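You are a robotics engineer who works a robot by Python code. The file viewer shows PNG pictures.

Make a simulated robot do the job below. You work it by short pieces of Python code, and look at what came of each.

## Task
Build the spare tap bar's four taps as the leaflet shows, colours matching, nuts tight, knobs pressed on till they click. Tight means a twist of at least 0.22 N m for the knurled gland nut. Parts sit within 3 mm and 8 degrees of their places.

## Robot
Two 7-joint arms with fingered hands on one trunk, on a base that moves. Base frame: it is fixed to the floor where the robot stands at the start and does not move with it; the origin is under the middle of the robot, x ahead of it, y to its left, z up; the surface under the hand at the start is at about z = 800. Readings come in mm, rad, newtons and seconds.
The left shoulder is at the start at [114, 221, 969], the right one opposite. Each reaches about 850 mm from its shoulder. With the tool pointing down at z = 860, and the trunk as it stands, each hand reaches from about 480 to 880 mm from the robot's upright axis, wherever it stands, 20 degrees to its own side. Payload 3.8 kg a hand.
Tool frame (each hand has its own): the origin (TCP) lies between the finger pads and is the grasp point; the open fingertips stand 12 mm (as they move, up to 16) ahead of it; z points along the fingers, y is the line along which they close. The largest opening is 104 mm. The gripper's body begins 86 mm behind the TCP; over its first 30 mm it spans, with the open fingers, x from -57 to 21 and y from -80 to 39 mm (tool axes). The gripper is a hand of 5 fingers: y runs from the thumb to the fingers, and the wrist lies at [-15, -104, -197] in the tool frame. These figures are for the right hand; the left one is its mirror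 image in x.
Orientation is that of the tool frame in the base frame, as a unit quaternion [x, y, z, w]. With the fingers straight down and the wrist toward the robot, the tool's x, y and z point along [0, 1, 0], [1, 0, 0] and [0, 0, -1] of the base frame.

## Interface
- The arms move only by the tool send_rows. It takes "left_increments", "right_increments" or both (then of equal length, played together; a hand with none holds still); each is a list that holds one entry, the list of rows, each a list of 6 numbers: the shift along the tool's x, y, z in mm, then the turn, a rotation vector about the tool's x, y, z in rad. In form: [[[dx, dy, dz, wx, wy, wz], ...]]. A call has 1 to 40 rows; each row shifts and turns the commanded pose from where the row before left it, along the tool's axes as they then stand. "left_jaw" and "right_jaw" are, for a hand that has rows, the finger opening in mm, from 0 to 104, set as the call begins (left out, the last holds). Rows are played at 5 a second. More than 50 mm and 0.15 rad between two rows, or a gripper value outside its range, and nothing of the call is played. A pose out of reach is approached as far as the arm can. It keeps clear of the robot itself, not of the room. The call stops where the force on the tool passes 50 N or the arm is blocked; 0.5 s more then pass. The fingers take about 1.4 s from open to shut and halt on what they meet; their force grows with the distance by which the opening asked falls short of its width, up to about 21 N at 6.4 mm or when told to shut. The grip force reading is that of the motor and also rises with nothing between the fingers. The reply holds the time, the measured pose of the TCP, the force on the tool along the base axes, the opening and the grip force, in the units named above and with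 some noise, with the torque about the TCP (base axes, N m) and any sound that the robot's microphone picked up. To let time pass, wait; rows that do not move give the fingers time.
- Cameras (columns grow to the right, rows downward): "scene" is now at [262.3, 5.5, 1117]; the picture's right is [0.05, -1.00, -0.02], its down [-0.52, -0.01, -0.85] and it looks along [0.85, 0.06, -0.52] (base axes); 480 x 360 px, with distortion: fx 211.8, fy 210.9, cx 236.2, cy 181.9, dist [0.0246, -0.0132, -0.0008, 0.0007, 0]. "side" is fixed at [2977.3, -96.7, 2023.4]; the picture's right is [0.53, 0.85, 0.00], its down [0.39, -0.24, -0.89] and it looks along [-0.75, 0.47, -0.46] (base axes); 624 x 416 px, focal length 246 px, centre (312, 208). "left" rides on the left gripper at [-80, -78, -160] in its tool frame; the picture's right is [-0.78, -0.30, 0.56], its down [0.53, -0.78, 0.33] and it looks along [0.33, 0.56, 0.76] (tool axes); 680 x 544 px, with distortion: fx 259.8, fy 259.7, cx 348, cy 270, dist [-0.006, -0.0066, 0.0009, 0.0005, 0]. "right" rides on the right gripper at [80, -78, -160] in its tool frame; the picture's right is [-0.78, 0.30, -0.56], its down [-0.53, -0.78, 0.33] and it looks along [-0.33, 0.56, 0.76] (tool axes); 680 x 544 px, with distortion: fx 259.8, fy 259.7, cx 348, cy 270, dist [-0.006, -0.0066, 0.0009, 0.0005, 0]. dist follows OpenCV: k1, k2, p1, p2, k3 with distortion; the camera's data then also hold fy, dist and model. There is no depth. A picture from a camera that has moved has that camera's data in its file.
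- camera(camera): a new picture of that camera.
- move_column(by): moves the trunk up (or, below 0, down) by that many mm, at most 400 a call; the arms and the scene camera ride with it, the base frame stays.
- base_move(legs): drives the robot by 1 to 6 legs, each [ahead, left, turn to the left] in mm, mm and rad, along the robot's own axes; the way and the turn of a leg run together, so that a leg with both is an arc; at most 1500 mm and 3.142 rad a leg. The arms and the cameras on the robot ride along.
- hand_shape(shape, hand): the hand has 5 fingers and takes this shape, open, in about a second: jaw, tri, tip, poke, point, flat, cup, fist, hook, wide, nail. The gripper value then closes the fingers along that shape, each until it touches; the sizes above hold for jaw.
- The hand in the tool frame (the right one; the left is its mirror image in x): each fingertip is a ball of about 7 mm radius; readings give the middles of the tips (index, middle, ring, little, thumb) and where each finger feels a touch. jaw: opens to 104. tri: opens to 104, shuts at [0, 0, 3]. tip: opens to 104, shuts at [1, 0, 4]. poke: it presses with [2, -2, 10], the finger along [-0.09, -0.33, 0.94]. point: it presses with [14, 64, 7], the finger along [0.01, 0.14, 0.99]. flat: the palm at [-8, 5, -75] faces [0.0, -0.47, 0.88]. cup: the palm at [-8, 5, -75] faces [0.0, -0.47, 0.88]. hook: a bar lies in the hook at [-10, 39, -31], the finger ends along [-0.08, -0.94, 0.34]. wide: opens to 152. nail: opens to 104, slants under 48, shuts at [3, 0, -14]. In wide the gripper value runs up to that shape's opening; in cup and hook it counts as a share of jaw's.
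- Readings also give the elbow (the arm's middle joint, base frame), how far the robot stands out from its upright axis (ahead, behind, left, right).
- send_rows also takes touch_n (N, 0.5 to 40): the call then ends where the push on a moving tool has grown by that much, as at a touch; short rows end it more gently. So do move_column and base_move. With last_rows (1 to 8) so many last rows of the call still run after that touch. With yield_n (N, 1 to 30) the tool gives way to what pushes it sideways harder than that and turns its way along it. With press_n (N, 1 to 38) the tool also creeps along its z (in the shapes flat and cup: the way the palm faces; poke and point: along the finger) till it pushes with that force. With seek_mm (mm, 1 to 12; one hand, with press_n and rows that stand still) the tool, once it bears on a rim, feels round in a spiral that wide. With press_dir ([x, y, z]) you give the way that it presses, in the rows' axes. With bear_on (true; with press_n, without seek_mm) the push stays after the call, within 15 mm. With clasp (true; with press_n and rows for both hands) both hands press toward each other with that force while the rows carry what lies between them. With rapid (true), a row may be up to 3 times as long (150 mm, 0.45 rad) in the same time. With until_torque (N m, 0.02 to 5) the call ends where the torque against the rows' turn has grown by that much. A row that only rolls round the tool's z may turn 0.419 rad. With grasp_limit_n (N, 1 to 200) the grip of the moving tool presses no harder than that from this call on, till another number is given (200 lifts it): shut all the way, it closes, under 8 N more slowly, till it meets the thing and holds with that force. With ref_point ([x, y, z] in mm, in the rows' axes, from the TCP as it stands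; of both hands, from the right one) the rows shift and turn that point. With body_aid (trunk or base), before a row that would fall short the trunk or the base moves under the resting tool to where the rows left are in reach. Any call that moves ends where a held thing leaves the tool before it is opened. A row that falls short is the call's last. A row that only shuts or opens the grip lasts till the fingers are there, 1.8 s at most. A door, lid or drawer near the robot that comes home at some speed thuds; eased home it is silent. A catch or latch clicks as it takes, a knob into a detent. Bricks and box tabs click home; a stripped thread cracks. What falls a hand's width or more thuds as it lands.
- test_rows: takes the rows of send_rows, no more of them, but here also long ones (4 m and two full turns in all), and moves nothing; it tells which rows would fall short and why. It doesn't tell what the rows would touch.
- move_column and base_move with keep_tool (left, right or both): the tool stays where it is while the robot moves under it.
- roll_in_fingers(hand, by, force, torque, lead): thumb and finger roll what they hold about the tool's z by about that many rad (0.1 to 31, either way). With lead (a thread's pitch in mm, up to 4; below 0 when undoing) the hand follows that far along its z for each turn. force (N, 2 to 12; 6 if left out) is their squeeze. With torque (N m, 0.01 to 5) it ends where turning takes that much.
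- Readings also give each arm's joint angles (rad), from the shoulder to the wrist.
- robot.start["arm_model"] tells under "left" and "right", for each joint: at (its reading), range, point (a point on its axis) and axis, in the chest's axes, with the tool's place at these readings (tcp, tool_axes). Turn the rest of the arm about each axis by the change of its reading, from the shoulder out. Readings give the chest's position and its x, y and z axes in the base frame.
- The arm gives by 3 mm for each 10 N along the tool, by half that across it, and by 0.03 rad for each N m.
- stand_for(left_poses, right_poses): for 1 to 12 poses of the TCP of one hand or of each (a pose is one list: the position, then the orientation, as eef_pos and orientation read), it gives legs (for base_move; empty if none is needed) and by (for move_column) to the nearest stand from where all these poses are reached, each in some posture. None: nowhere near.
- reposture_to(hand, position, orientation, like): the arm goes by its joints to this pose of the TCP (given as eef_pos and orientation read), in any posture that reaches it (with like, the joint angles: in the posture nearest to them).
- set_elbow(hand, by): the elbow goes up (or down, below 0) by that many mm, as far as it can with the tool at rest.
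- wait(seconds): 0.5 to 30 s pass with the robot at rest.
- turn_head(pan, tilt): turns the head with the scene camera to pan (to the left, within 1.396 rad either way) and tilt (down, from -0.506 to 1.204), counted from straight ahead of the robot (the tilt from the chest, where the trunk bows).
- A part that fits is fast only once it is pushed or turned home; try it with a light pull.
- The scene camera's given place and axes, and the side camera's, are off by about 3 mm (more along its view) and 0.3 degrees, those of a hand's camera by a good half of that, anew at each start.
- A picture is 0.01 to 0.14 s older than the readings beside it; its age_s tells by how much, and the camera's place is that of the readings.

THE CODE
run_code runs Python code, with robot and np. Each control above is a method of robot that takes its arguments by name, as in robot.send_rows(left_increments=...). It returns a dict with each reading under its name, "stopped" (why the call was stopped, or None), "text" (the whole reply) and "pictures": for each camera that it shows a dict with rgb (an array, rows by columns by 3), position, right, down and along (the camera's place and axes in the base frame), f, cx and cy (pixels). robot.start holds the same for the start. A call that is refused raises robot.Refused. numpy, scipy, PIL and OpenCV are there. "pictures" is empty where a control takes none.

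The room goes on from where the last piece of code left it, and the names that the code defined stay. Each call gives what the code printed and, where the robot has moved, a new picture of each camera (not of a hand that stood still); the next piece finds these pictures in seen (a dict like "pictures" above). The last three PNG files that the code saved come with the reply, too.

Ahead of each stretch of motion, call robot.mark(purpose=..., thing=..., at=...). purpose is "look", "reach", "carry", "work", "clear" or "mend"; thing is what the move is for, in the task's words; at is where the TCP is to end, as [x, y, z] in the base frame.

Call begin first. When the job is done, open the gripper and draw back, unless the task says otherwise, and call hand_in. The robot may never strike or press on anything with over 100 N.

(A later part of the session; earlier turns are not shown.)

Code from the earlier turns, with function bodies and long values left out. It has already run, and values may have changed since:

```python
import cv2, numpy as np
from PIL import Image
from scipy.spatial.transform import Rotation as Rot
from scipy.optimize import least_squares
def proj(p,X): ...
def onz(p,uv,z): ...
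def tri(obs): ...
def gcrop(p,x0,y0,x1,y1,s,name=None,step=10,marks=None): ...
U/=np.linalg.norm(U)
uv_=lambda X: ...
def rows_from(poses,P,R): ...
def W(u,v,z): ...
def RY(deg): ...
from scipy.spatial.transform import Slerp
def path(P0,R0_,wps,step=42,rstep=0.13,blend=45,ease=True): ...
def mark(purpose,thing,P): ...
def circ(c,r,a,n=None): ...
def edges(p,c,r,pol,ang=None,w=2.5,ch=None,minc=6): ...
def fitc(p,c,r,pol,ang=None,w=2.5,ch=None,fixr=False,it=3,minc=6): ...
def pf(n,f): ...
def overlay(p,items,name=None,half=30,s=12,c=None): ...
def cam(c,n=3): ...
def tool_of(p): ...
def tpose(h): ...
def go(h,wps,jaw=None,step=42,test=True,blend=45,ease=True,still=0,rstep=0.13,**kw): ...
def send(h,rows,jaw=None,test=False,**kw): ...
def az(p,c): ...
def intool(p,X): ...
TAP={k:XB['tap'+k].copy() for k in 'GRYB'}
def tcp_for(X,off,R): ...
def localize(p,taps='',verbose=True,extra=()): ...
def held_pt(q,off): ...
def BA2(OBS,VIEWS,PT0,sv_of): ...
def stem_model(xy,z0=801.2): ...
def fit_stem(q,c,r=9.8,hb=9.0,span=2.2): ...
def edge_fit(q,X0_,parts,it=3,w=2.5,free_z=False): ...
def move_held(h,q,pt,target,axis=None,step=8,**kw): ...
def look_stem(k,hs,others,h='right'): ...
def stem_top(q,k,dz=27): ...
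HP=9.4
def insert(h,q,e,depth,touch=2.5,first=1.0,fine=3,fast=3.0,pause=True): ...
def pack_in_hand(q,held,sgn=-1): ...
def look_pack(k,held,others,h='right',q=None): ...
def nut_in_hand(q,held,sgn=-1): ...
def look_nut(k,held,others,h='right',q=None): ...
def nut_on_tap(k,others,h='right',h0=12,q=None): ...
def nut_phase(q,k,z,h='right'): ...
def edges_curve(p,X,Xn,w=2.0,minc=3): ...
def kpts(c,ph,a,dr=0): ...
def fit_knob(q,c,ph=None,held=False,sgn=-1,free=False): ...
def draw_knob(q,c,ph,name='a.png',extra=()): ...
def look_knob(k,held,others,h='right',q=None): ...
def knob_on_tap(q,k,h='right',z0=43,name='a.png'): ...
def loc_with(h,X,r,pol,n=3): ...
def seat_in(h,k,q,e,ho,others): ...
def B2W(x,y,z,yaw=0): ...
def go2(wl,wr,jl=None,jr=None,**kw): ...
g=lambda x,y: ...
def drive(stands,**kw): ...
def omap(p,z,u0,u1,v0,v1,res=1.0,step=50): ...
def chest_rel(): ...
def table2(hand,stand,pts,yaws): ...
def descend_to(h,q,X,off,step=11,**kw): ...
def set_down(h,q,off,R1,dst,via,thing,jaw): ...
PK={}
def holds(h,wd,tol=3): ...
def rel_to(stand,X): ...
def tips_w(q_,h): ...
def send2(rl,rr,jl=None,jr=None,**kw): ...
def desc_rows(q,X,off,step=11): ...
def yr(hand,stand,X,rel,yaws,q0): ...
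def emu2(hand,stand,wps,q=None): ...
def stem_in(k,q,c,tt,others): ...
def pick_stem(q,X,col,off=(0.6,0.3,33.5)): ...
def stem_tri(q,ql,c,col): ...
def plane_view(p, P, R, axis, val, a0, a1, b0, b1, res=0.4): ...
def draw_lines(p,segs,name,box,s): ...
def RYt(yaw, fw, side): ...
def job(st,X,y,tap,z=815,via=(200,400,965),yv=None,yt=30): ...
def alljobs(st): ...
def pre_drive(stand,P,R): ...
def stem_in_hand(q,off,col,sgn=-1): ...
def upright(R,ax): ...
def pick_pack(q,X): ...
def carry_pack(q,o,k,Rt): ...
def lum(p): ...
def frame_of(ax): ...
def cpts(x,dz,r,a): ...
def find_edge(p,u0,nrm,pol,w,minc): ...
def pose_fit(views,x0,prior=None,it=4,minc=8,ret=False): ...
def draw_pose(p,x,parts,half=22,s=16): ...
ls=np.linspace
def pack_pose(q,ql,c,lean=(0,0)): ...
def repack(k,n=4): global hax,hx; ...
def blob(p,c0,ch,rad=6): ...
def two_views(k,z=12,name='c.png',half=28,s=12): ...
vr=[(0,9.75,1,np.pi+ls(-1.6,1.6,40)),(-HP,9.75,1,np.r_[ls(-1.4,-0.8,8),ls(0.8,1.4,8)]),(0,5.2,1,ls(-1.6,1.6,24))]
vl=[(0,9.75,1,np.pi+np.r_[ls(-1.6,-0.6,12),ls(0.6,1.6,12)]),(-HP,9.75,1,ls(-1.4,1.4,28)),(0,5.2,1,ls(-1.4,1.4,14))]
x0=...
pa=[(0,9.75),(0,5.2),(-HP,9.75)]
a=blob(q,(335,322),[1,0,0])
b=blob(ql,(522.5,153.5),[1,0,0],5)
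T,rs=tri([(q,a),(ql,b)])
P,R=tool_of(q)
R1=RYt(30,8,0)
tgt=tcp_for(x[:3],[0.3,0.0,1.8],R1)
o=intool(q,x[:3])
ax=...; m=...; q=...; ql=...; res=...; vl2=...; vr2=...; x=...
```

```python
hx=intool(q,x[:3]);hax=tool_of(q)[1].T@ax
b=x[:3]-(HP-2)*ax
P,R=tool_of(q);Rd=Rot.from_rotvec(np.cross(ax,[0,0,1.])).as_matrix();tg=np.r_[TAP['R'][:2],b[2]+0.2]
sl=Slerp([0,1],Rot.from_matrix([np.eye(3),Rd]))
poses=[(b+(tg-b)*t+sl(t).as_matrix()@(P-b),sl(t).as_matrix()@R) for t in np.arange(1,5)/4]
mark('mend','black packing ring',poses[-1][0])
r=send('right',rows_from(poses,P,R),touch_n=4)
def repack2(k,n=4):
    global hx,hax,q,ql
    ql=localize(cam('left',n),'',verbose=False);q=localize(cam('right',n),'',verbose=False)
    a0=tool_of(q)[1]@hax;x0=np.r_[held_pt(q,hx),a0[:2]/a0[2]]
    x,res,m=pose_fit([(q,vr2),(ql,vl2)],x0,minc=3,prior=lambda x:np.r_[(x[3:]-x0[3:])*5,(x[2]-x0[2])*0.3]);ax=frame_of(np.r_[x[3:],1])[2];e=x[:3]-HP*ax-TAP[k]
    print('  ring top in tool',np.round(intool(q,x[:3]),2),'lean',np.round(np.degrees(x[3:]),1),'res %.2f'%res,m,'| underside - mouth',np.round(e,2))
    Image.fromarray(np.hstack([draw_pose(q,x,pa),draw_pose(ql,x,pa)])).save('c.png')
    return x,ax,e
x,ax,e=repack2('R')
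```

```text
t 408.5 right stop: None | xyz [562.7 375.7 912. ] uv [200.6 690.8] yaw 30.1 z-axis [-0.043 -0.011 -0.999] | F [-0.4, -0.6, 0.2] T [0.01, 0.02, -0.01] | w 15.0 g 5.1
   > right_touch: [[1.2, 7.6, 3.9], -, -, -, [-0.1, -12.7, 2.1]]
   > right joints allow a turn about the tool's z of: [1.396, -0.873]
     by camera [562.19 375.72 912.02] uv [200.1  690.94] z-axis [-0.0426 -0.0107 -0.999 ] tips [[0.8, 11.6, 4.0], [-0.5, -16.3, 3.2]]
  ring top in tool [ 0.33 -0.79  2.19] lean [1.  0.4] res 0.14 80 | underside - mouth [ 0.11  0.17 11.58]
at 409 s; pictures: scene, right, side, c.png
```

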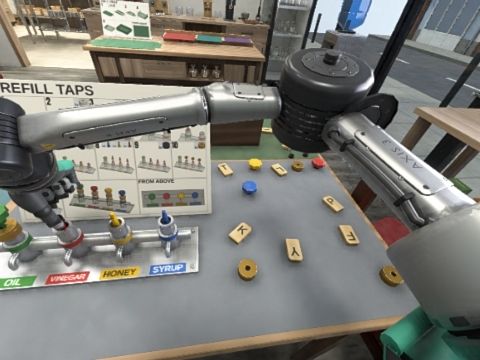

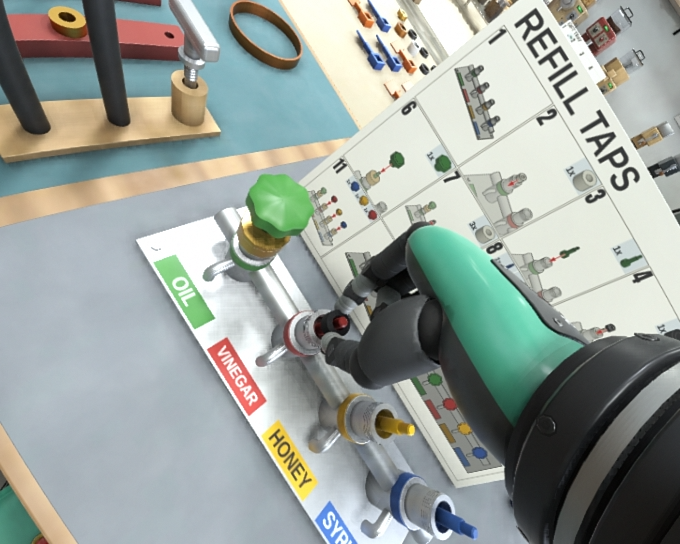

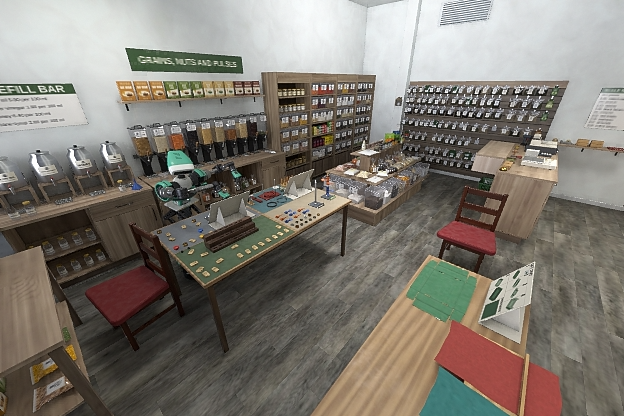

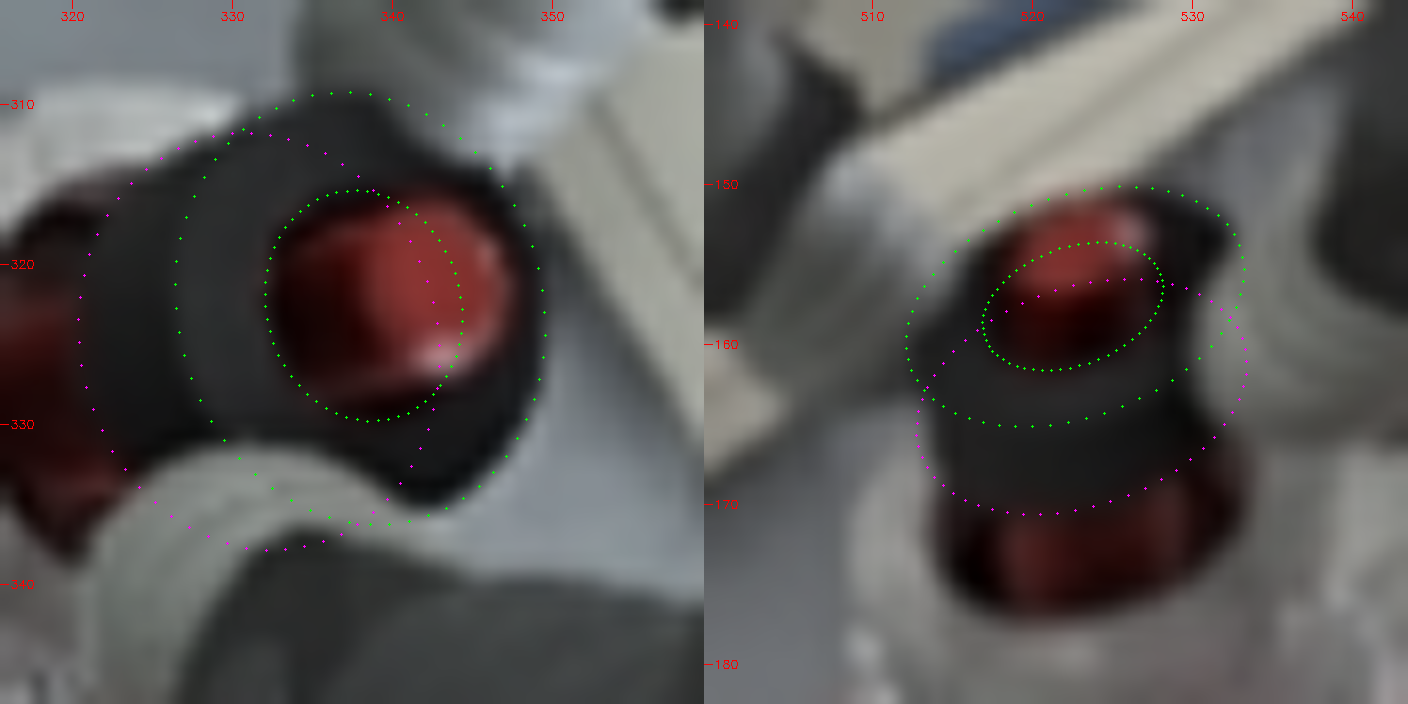

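```python
mark('carry','black packing ring',TAP['R']+[0,0,10])
R=tool_of(q)[1]
r=send('right',[list(R.T@[-e[0]/4,-e[1]/4,-2.5])+[0,0,0]]*4+[list(R.T@[0,0,-1.0])+[0,0,0]]*4,touch_n=2.5)
x,ax,e=repack2('R')
```

```text
t 411.0 right stop: stopped in row 8 (right hand): the force on the tool changed by as much as was asked; the commanded pose now lies on the row's line, as far along as the tool got | xyz [562.5 376.7 899.3] uv [200.7 691.8] yaw 30.0 z-axis [-0.044 -0.008 -0.999] | F [0.4, 0.8, 1.7] T [-0.01, -0.02, -0.02] | w 15.0 g 5.0
   > right_touch: [[0.6, 9.1, 4.9], -, -, -, [-0.5, -11.3, 2.0]]
   > right joints allow a turn about the tool's z of: [1.396, -0.873]
   > stopped in row 8 (right hand): the force on the tool changed by as much as was asked; the commanded pose now lies on the row's line, as far along as the tool got
     by camera [563.8  375.43 900.42] uv [201.57 690.2 ] z-axis [-0.0406 -0.0076 -0.9991] tips [[0.8, 11.6, 4.0], [-0.5, -16.3, 3.2]]
  ring top in tool [-0.01 -0.16  3.47] lean [ 3.8 -3.1] res 0.17 81 | underside - mouth [ 0.17  0.39 -1.8 ]
at 411 s; pictures: scene, right, side, c.png
```

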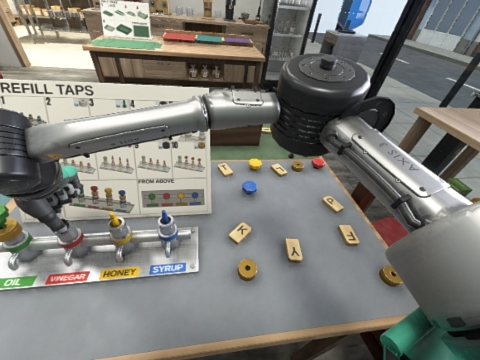

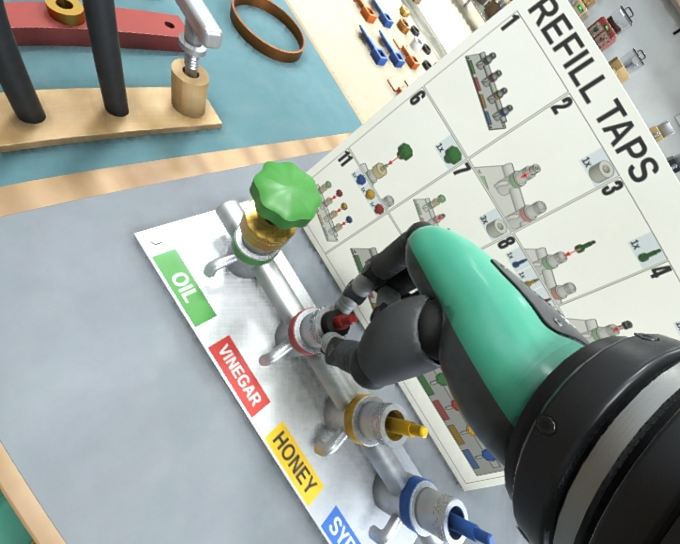

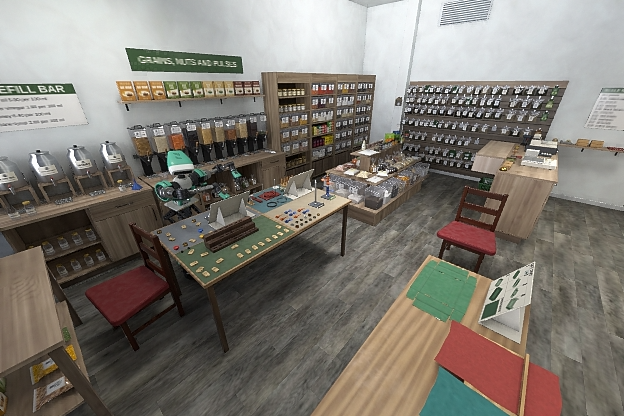

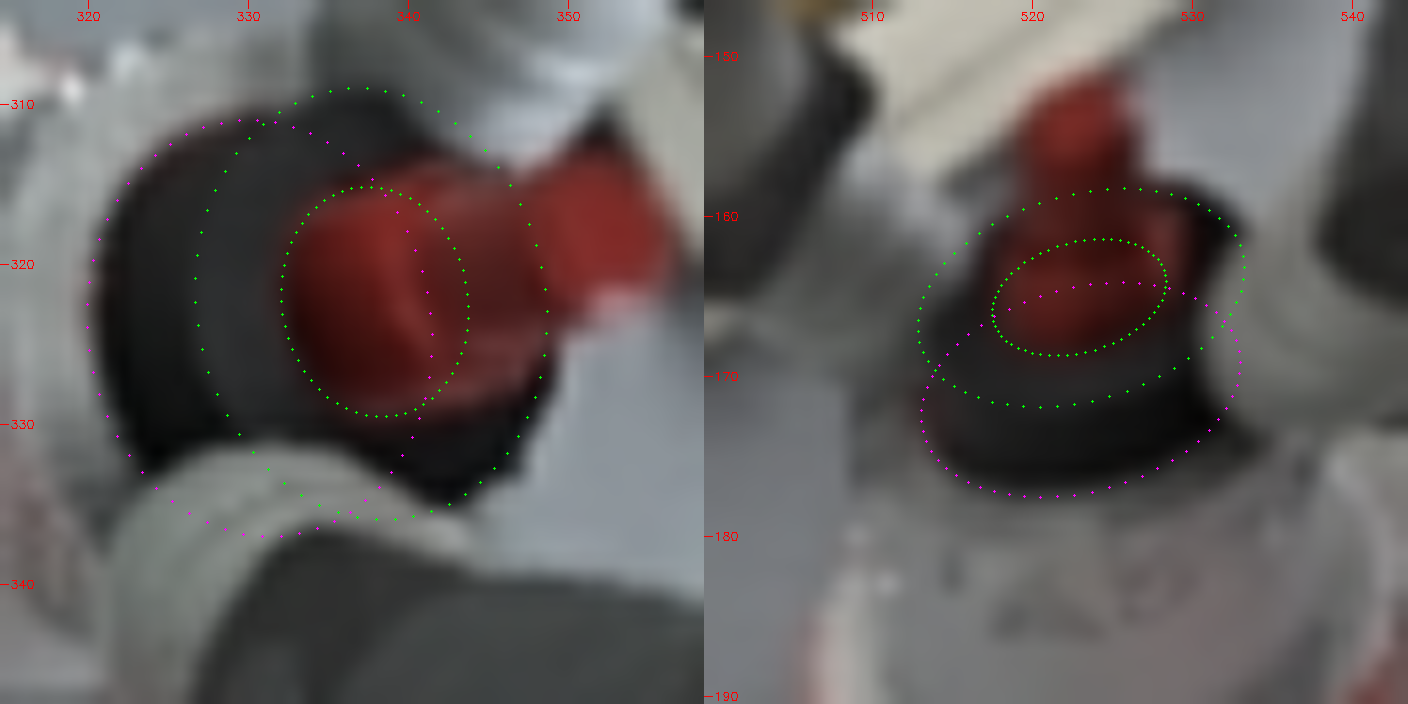

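```python
mark('clear','black packing ring',tpose('right')[0])
r=send('right',[[0]*6],jaw=32)
ql=localize(cam('left',4),'',verbose=False);q=localize(cam('right',4),'',verbose=False)
two_views('R',z=8)
```

```text
t 412.5 right stop: None | xyz [562.5 376.7 898.8] uv [200.7 691.8] yaw 30.1 z-axis [-0.04  -0.008 -0.999] | F [0.2, 0.3, -0.4] T [-0.02, -0.02, -0.02] | w 32.7 g 0.0
   > left_mean force: [-0.09, -0.1, -0.03]
   > right_mean force: [0.11, 0.21, 0.64]
   > right joints allow a turn about the tool's z of: [1.396, -0.873]
     by camera [563.81 375.52 899.96] uv [201.6  690.29] z-axis [-0.0412 -0.0083 -0.9991] tips [[-0.4, 24.7, 2.9], [-0.2, -22.9, 2.3]]
at 412 s; pictures: scene, right, side, c.png
```

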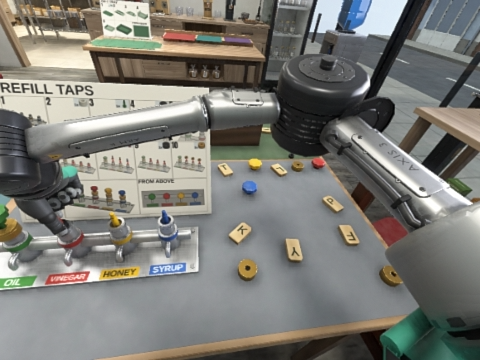

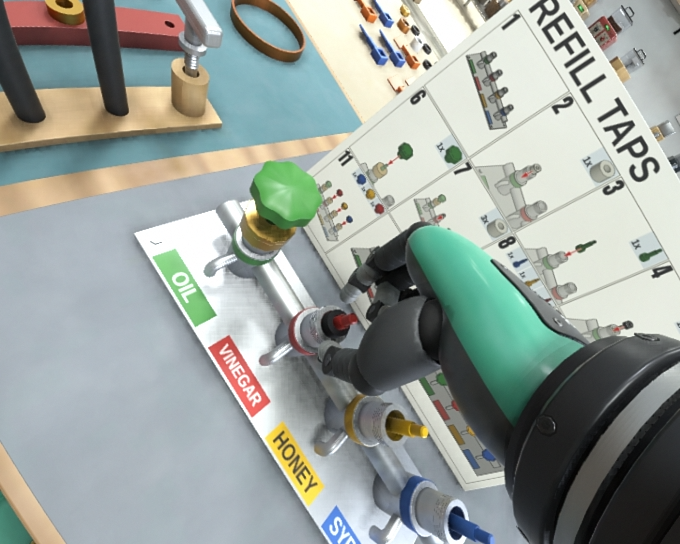

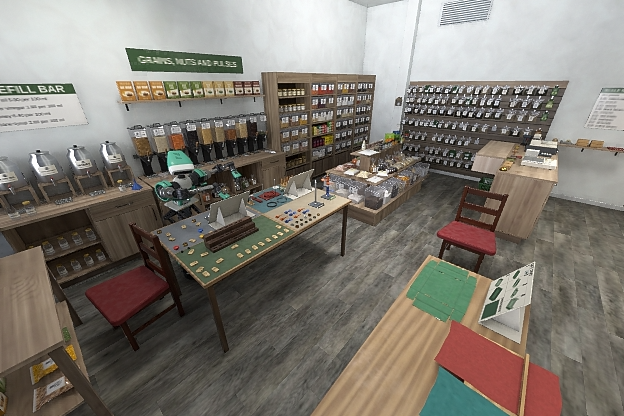

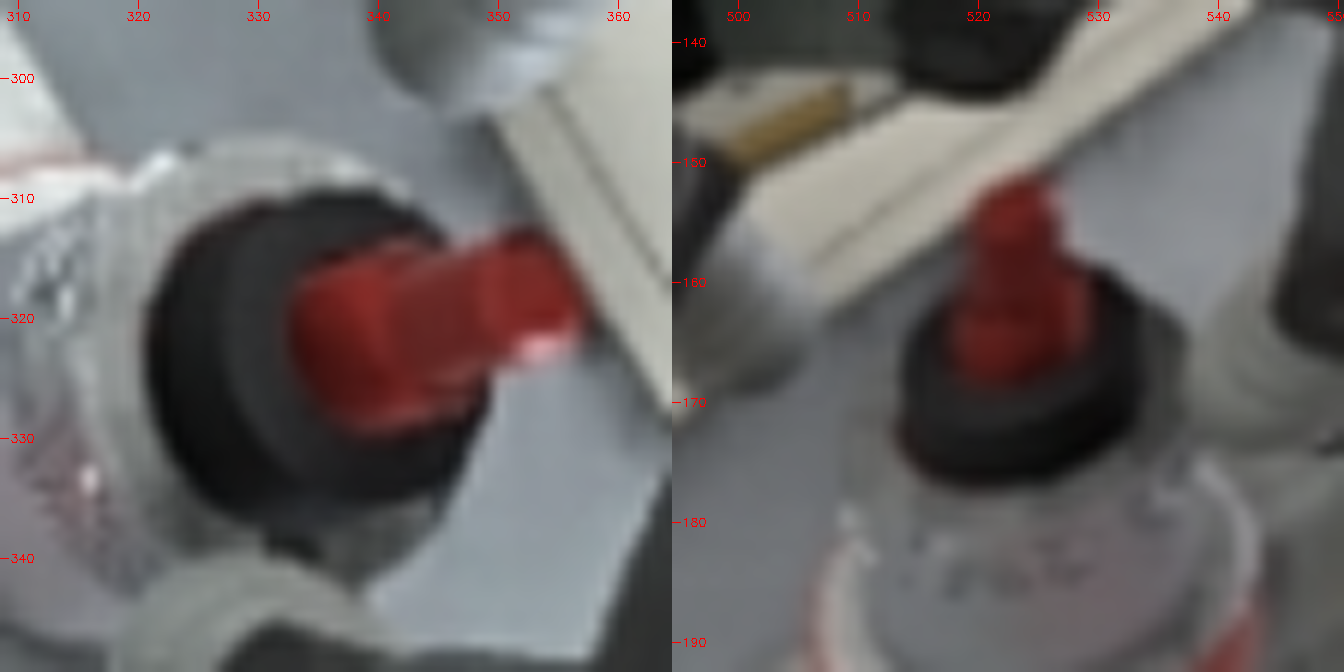

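```python
ql=localize(cam('left',8),'',verbose=False);q=localize(cam('right',8),'',verbose=False)
vr3=[(0,9.75,1,np.pi+np.r_[ls(-1.7,-0.9,12),ls(0.7,1.4,10)]),(0,9.75,-1,ls(-0.9,0.9,20)),(-HP,9.75,1,ls(-1.4,1.4,30))]
vl3=[(0,9.75,1,np.pi+np.r_[ls(-1.6,-0.8,10),ls(0.8,1.6,10)]),(0,9.75,-1,ls(-0.9,0.9,20)),(-HP,9.75,1,ls(-1.4,1.4,28))]
x=np.r_[TAP['R']+[0,0,9],0,0]
for i in range(2): x,res,m=pose_fit([(q,vr3),(ql,vl3)],x,minc=2)
ax=frame_of(np.r_[x[3:],1])[2];R=tool_of(q)[1]
print('top',x[:3]-TAP['R'],'under',x[:3]-HP*ax-TAP['R'],'lean',np.degrees(x[3:]),res,m,'in tool',intool(q,x[:3]),R.T@ax,'under in tool axes',R.T@(x[:3]-HP*ax-TAP['R']))
ims=[]
for p in (q,ql):
    p2=dict(p);p2['rgb']=np.clip(255*(p['rgb']/160.)**0.6,0,255).astype(np.uint8);p2.pop('rgbf',None)
    im=draw_pose(p2,x,[(0,9.75),(-HP,9.75)]);c=proj(p,x[:3]);x0_=int(c[0])-22;y0_=int(c[1])-18
    for m_ in proj(p,circ(TAP['R'],10.3,ls(0,6.28,60))):cv2.circle(im,(int(round((m_[0]-x0_+.5)*16)),int(round((m_[1]-y0_+.5)*16))),1,(255,255,0),-1)
    ims.append(im)
Image.fromarray(np.hstack(ims)).save('c.png');print(stem_top(q,'R',27.5)-TAP['R'])
```

```text
top [ 0.72221636 -0.12970005  7.73309128] under [-0.06161131 -0.33181839 -1.6319908 ] lean [4.7954751  1.23656448] 0.17234963175745807 131 in tool [ 0.0389283  -0.23446003  2.81705955] [-0.01982442  0.03612828 -0.99915051] under in tool axes [-0.22602199 -0.22279973  1.63602191]
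[ 0.2130107  -0.63235465 27.5       ]
at 412 s; pictures: c.png
```

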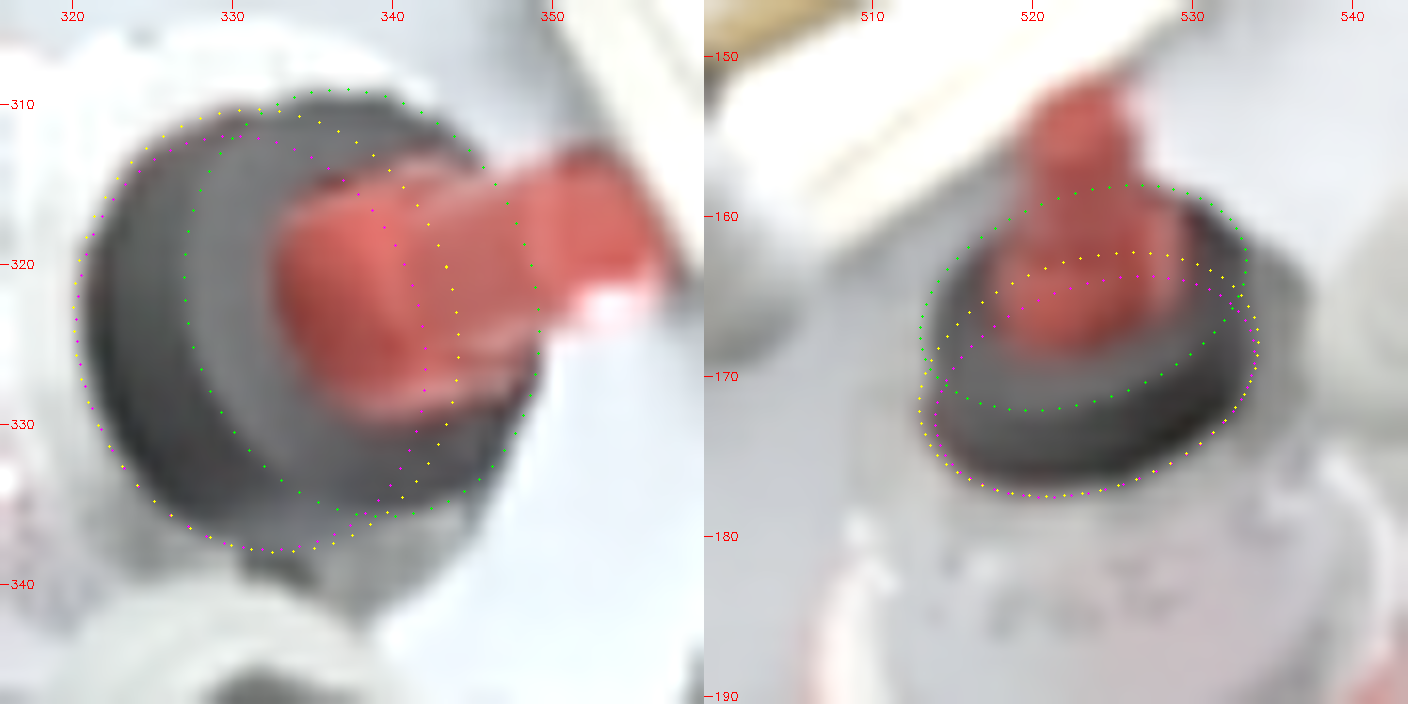

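```python
P,R=tool_of(q);mark('mend','black packing ring',TAP['R']+[0,0,10])
tg=tcp_for(TAP['R']+[0,0,16],[0.3,0,3.2],R);print(tg-P)
r=send('right',[list(R.T@(tg-P))+[0,0,0]])
r=send('right',[[0]*6],jaw=13)
ql=localize(cam('left',4),'',verbose=False);q=localize(cam('right',4),'',verbose=False)
print([np.round(X-TAP['R'],1) for X in tips_w(q,'right')],[np.round(tool_of(q)[1].T@(X-TAP['R']),1) for X in tips_w(q,'right')])
two_views('R',z=12)
```

```text
[-0.67715455 -0.21663864  8.65134631]
t 413.1 right stop: None | xyz [562.4 375.1 908.5] uv [200.1 690.3] yaw 30.1 z-axis [-0.04  -0.008 -0.999] | F [0.3, 0.2, -0.2] T [0.02, 0.0, 0.0] | w 32.8 g 0.1
   > right joints allow a turn about the tool's z of: [1.396, -0.873]
     by camera [561.69 374.37 908.39] uv [199.25 689.79] z-axis [-0.0419 -0.0093 -0.9991] tips [[-0.4, 24.7, 2.9], [-0.2, -22.9, 2.3]]
t 414.2 right stop: None | xyz [562.4 375.3 908.4] uv [200.2 690.5] yaw 30.1 z-axis [-0.04  -0.008 -0.999] | F [-0.2, 0.5, 0.5] T [0.01, 0.01, -0.01] | w 14.1 g 0.1
   > left_mean force: [0.03, -0.05, -0.06]
   > right_mean force: [0.25, -0.03, -0.28]
   > right_touch: [[0.6, 4.2, 2.4], -, -, -, [0.2, -5.0, 3.5]]
   > right joints allow a turn about the tool's z of: [1.396, -0.873]
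     by camera [561.75 374.56 908.36] uv [199.36 689.95] z-axis [-0.0422 -0.0092 -0.9991] tips [[1.1, 10.4, 2.9], [0.8, -12.1, 2.0]]
[array([ 6.3,  8. , 16.1]), array([-8.9, -8.5, 17.9])] [array([  1.4,   9.6, -16.5]), array([  1.1, -12.9, -17.4])]
at 414 s; pictures: scene, right, side, c.png
```

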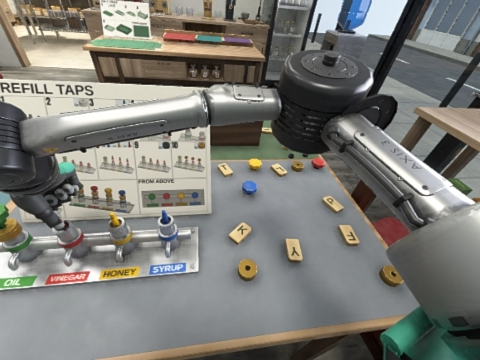

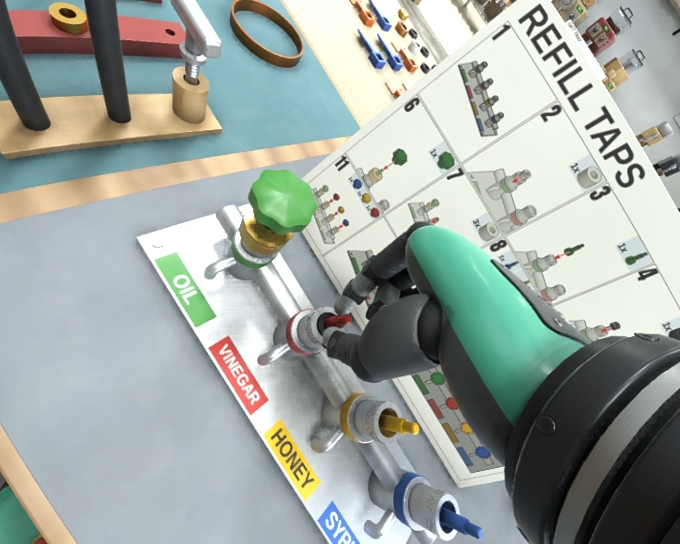

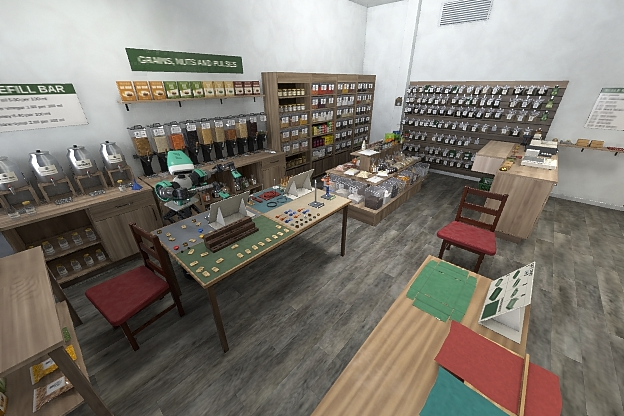

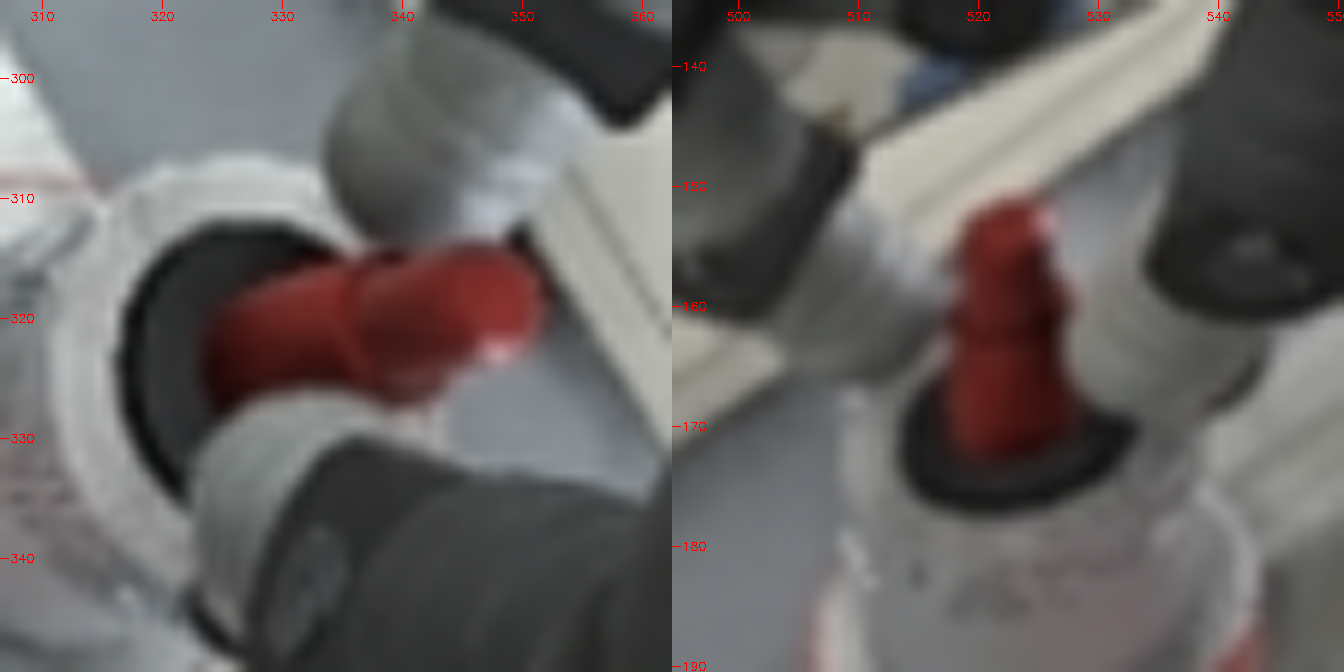

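```python
mark('clear','black packing ring',tpose('right')[0])
r=send('right',[[0]*6],jaw=32)
ql=localize(cam('left',6),'',verbose=False);q=localize(cam('right',6),'',verbose=False)
def pack_height(k,q,ql,z0=0.8):
    v1=[(0,9.75,-1,ls(-1.2,1.2,30))]
    x0=np.r_[TAP[k]+[0,0,z0],0,0]
    views=[(p,v1) for p in (q,ql) if p is not None]
    x,res,m=pose_fit(views,x0,minc=1.5,prior=lambda x:np.r_[(x[:2]-x0[:2])*3,x[3:]*60]);print('  packing top above the mouth %.1f'%(x[2]-TAP[k][2]),'res %.2f'%res,m)
    ims=[]
    for p,_ in views:
        p2=dict(p);p2['rgb']=np.clip(255*(p['rgb']/200.)**0.6,0,255).astype(np.uint8);p2.pop('rgbf',None);ims.append(draw_pose(p2,x,[(0,9.75),(27.5-(x[2]-TAP[k][2]),3.4)],half=24,s=14))
    Image.fromarray(np.hstack(ims)).save('c.png')
pack_height('R',q,ql);print(stem_top(q,'R',27.5)-TAP['R'])
```

```text
t 415.2 right stop: None | xyz [562.5 375.3 908.4] uv [200.3 690.4] yaw 30.1 z-axis [-0.04  -0.008 -0.999] | F [0.8, -0.4, 0.1] T [0.02, 0.0, 0.01] | w 30.3 g 0.1
   > left_mean force: [-0.02, -0.16, -0.03]
   > right_mean force: [-0.26, 0.02, -0.03]
   > right joints allow a turn about the tool's z of: [1.396, -0.873]
     by camera [561.74 374.56 908.35] uv [199.35 689.95] z-axis [-0.0422 -0.0091 -0.9991] tips [[-0.8, 23.1, 3.4], [-0.4, -24.1, 2.7]]
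  packing top above the mouth 4.4 res 0.07 59
[ 0.84011886  0.06331651 27.5       ]
at 415 s; pictures: scene, right, side, c.png
```

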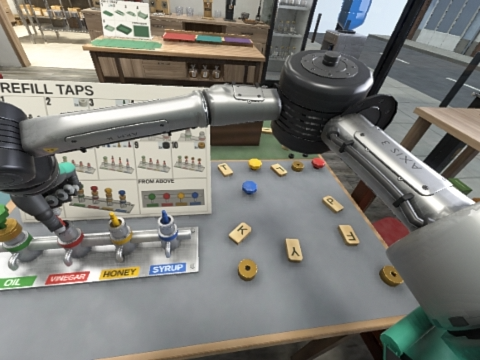

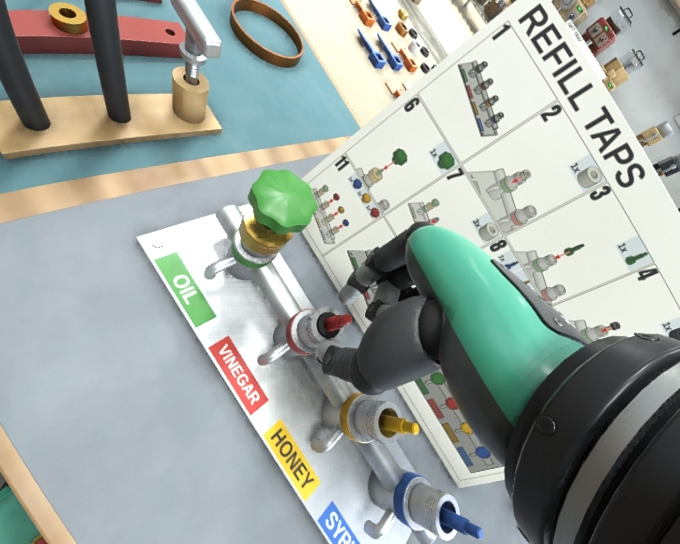

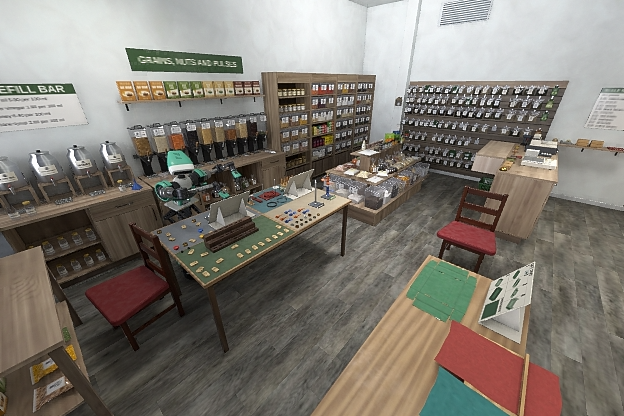

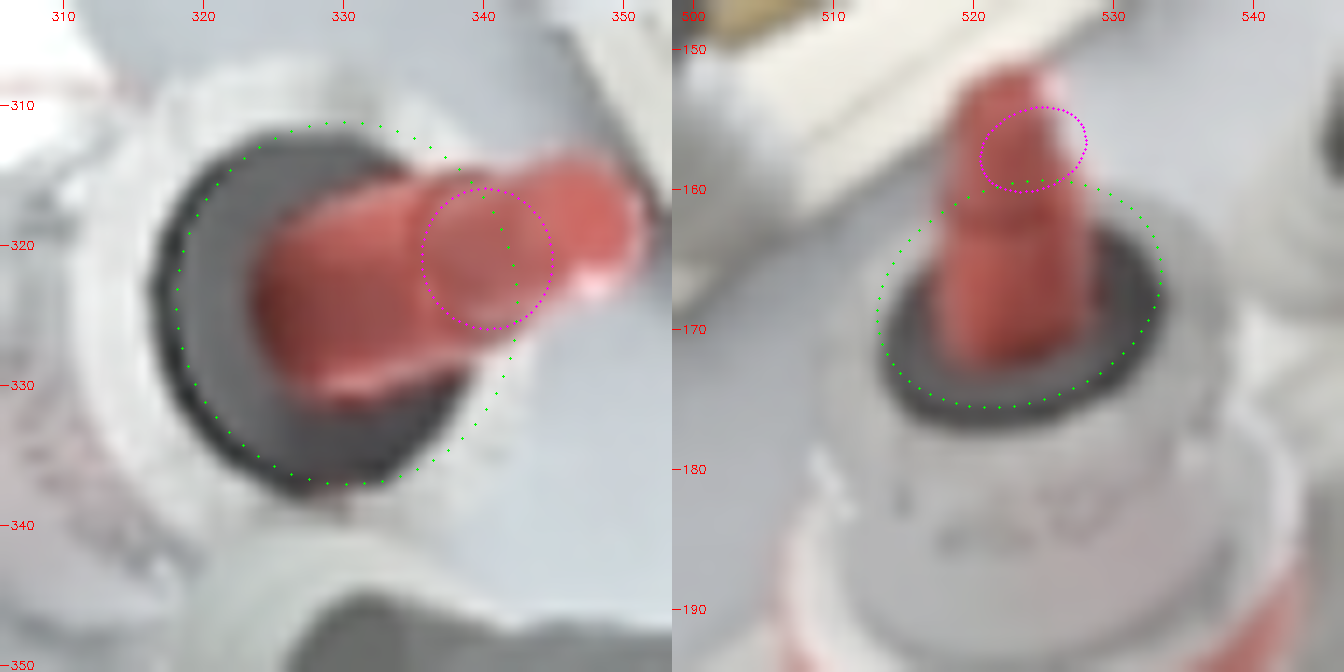

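```python
def pack_flush(k,q):
    a=az(q,TAP[k])+np.pi+np.r_[ls(-1.7,-0.75,14),ls(0.65,1.7,14)];E=edges(q,TAP[k],10.2,1,a,2.5,minc=4)
    z=least_squares(lambda x:np.linalg.norm(onz(q,E[:,1:3],TAP[k][2]+x[0])[:,:2]-TAP[k][:2],axis=1)-10.0,[0.5],loss='cauchy',f_scale=0.2).x[0];print('  packing',k,'far edge above the mouth about %.1f'%z,len(E));return z
z=pack_flush('R',q)
def to_pack(X,yaw,k):
    P,R=tpose('right');Rk=RY(yaw);mark('reach','black packing ring',X+[0,0,3])
    go('right',[(P+[0,0,55],R),(W(205,450,968),RY(18)),(W(330,280,935),RY(0)),(X+np.r_[-8*U,70],Rk),(X+[0,0,30],Rk)],jaw=32)
    q=localize(cam('right',3),'');f=fitc(q,X,5.2,-1,w=4);pf('ring',f);print(uv_(f['c']),intool(q,f['c']))
    overlay(q,[(f['c'],9.75,(0,255,0))],'a.png',half=40,s=10);return q,f['c']
if z<2: q,X=to_pack(PK['C'],-25,'R')
```

```text
packing R far edge above the mouth about 8.1 14
at 415 s; pictures: none, as the robot has not moved
```

```python
def flush_pic(k,views,name='c.png'):
    ims=[]
    for p in views:
        p2=dict(p);p2['rgb']=np.clip(255*(p['rgb']/220.)**0.7,0,255).astype(np.uint8);p2.pop('rgbf',None)
        ims.append(overlay(p2,[(TAP[k],10.3,(255,255,0)),(TAP[k]+[0,0,1],9.75,(0,255,0)),(TAP[k]+[0,0,27.5],3.4,(0,255,255))],half=22,s=16,c=proj(p,TAP[k]+[0,0,9])))
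    Image.fromarray(np.hstack(ims)).save(name)
flush_pic('R',(q,ql))
```

```text
at 415 s; pictures: c.png
```

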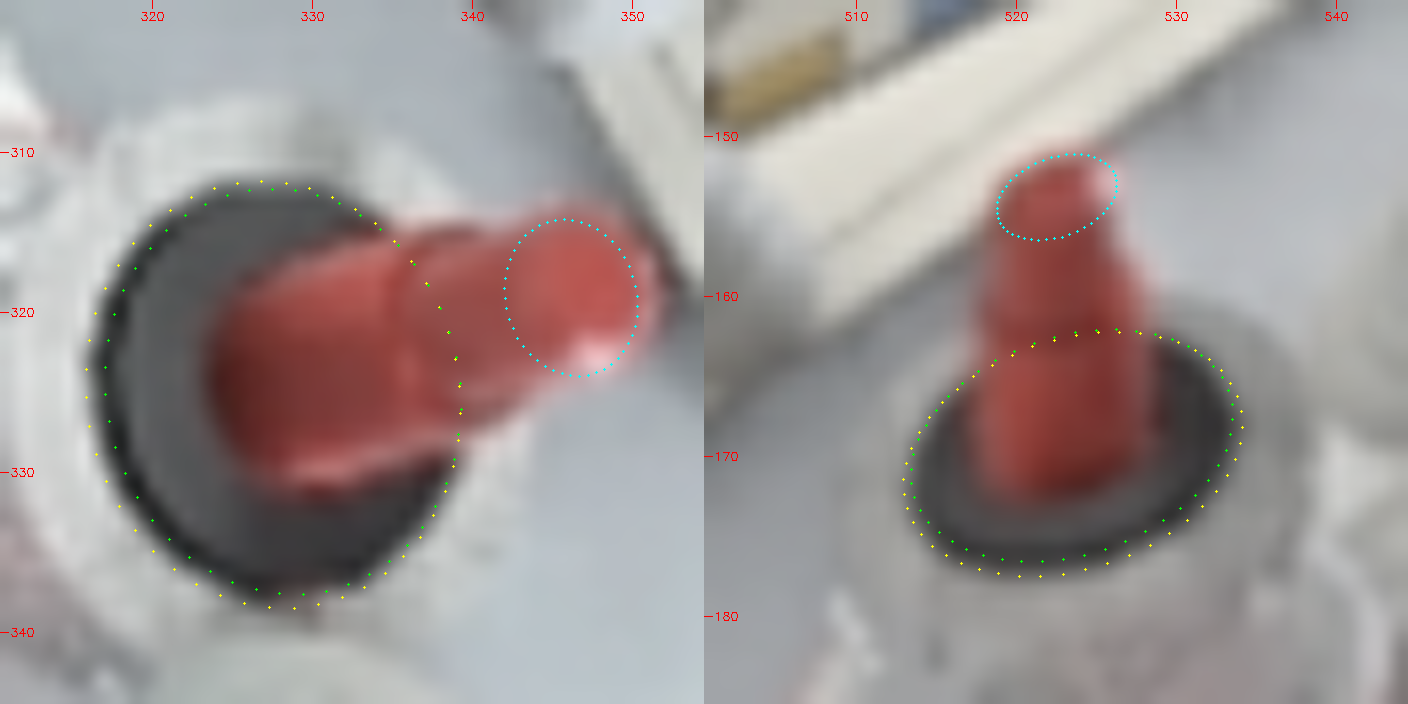

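```python
q,X=to_pack(PK['C'],-25,'R')
def pick_pack(q,X,zt=2.1):
    want=np.array([0.3,-0.6,zt])
    r=descend_to('right',q,X,list(want))
    q=localize(cam('right',3),'',verbose=False);f=fitc(q,X,5.2,-1,w=3);o=intool(q,f['c']);print('  ring in tool',np.round(o,2))
    if abs(o[0]-0.3)>1.5 or o[2]>zt+0.7 or abs(o[1])>2.5:
        send('right',[list((o-want)*[0.7,0.7,1])+[0,0,0]],touch_n=2)
        q=localize(cam('right',3),'',verbose=False);f=fitc(q,X,5.2,-1,w=3);o=intool(q,f['c']);print('  ring in tool',np.round(o,2))
    r=send('right',[[0]*6],jaw=0,grasp_limit_n=5)
    q=localize(cam('right',3),'',verbose=False);c,res,n=pack_in_hand(q,o);o=intool(q,c);print('  held',np.round(o,2),res,n)
    overlay(q,[(c,9.75,(0,255,0)),(c-[0,0,HP],9.75,(0,255,0))],'b.png',half=36,s=12)
    return q,o
if np.linalg.norm(X-PK['C'])<4: q,o=pick_pack(q,X)
```

```text
t 419.9 right stop: None | xyz [1032.6  -84.3  839.1] uv [520.9 116.5] yaw -25.2 z-axis [-0.005 -0.007 -1.   ] | F [-0.6, -0.9, -0.2] T [-0.02, 0.01, -0.03] | w 30.2 g 0.1
   > right joints allow a turn about the tool's z of: [1.047, -0.524]
     by camera [1032.    -85.92  839.78] uv [519.91 115.13] z-axis [-0.0046 -0.0071 -1.    ] tips [[-0.8, 23.1, 3.4], [-0.4, -24.1, 2.7]]
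  located with 6 points, med px 0.04 tool shift [ 0.48  2.23 -0.81] z-axis [-0.0041 -0.0046 -1.    ]
ring [1035.05  -82.07  810.2 ] r 5.20 res 0.08 n 72
[523.92484332 117.95448836] [ 2.13303968  2.40010238 28.75136053]
t 421.0 right stop: None | xyz [1035.8  -83.1  812.9] uv [524.3 116.8] yaw -25.2 z-axis [-0.003 -0.003 -1.   ] | F [-0.3, -0.6, 0.6] T [0.03, -0.07, 0.0] | w 30.3 g 0.0
   > right_touch: [[2.2, 25.0, 12.9], -, -, -, -]
   > right joints allow a turn about the tool's z of: [1.047, -0.524]
     by camera [1034.61  -83.34  812.9 ] uv [523.14 116.86] z-axis [-0.0023 -0.0057 -1.    ] tips [[-0.8, 23.1, 3.4], [-0.4, -24.1, 2.7]]
  ring in tool [-1.01 -0.24  2.24]
t 422.3 right stop: None | xyz [1035.9  -82.9  813.2] uv [524.5 116.9] yaw -25.2 z-axis [-0.003 -0.003 -1.   ] | F [-0.4, -0.3, 2.0] T [-0.02, -0.03, -0.01] | w 11.6 g 3.1
   > left_mean force: [-0.34, -0.13, 0.09]
   > right_mean force: [0.78, -0.2, 2.07]
   > right_touch: [[-0.2, 10.1, 7.5], -, -, -, [-2.2, -10.8, 3.0]]
   > right joints allow a turn about the tool's z of: [1.047, -0.524]
     by camera [1034.79  -83.07  813.23] uv [523.39 117.07] z-axis [-0.0015 -0.0055 -1.    ] tips [[-0.2, 12.8, 4.6], [0.3, -16.4, 2.6]]
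  held [-2.12 -0.55  2.24] 0.07796012212376446 50
at 422 s; pictures: scene, right, side, a.png, b.png
```

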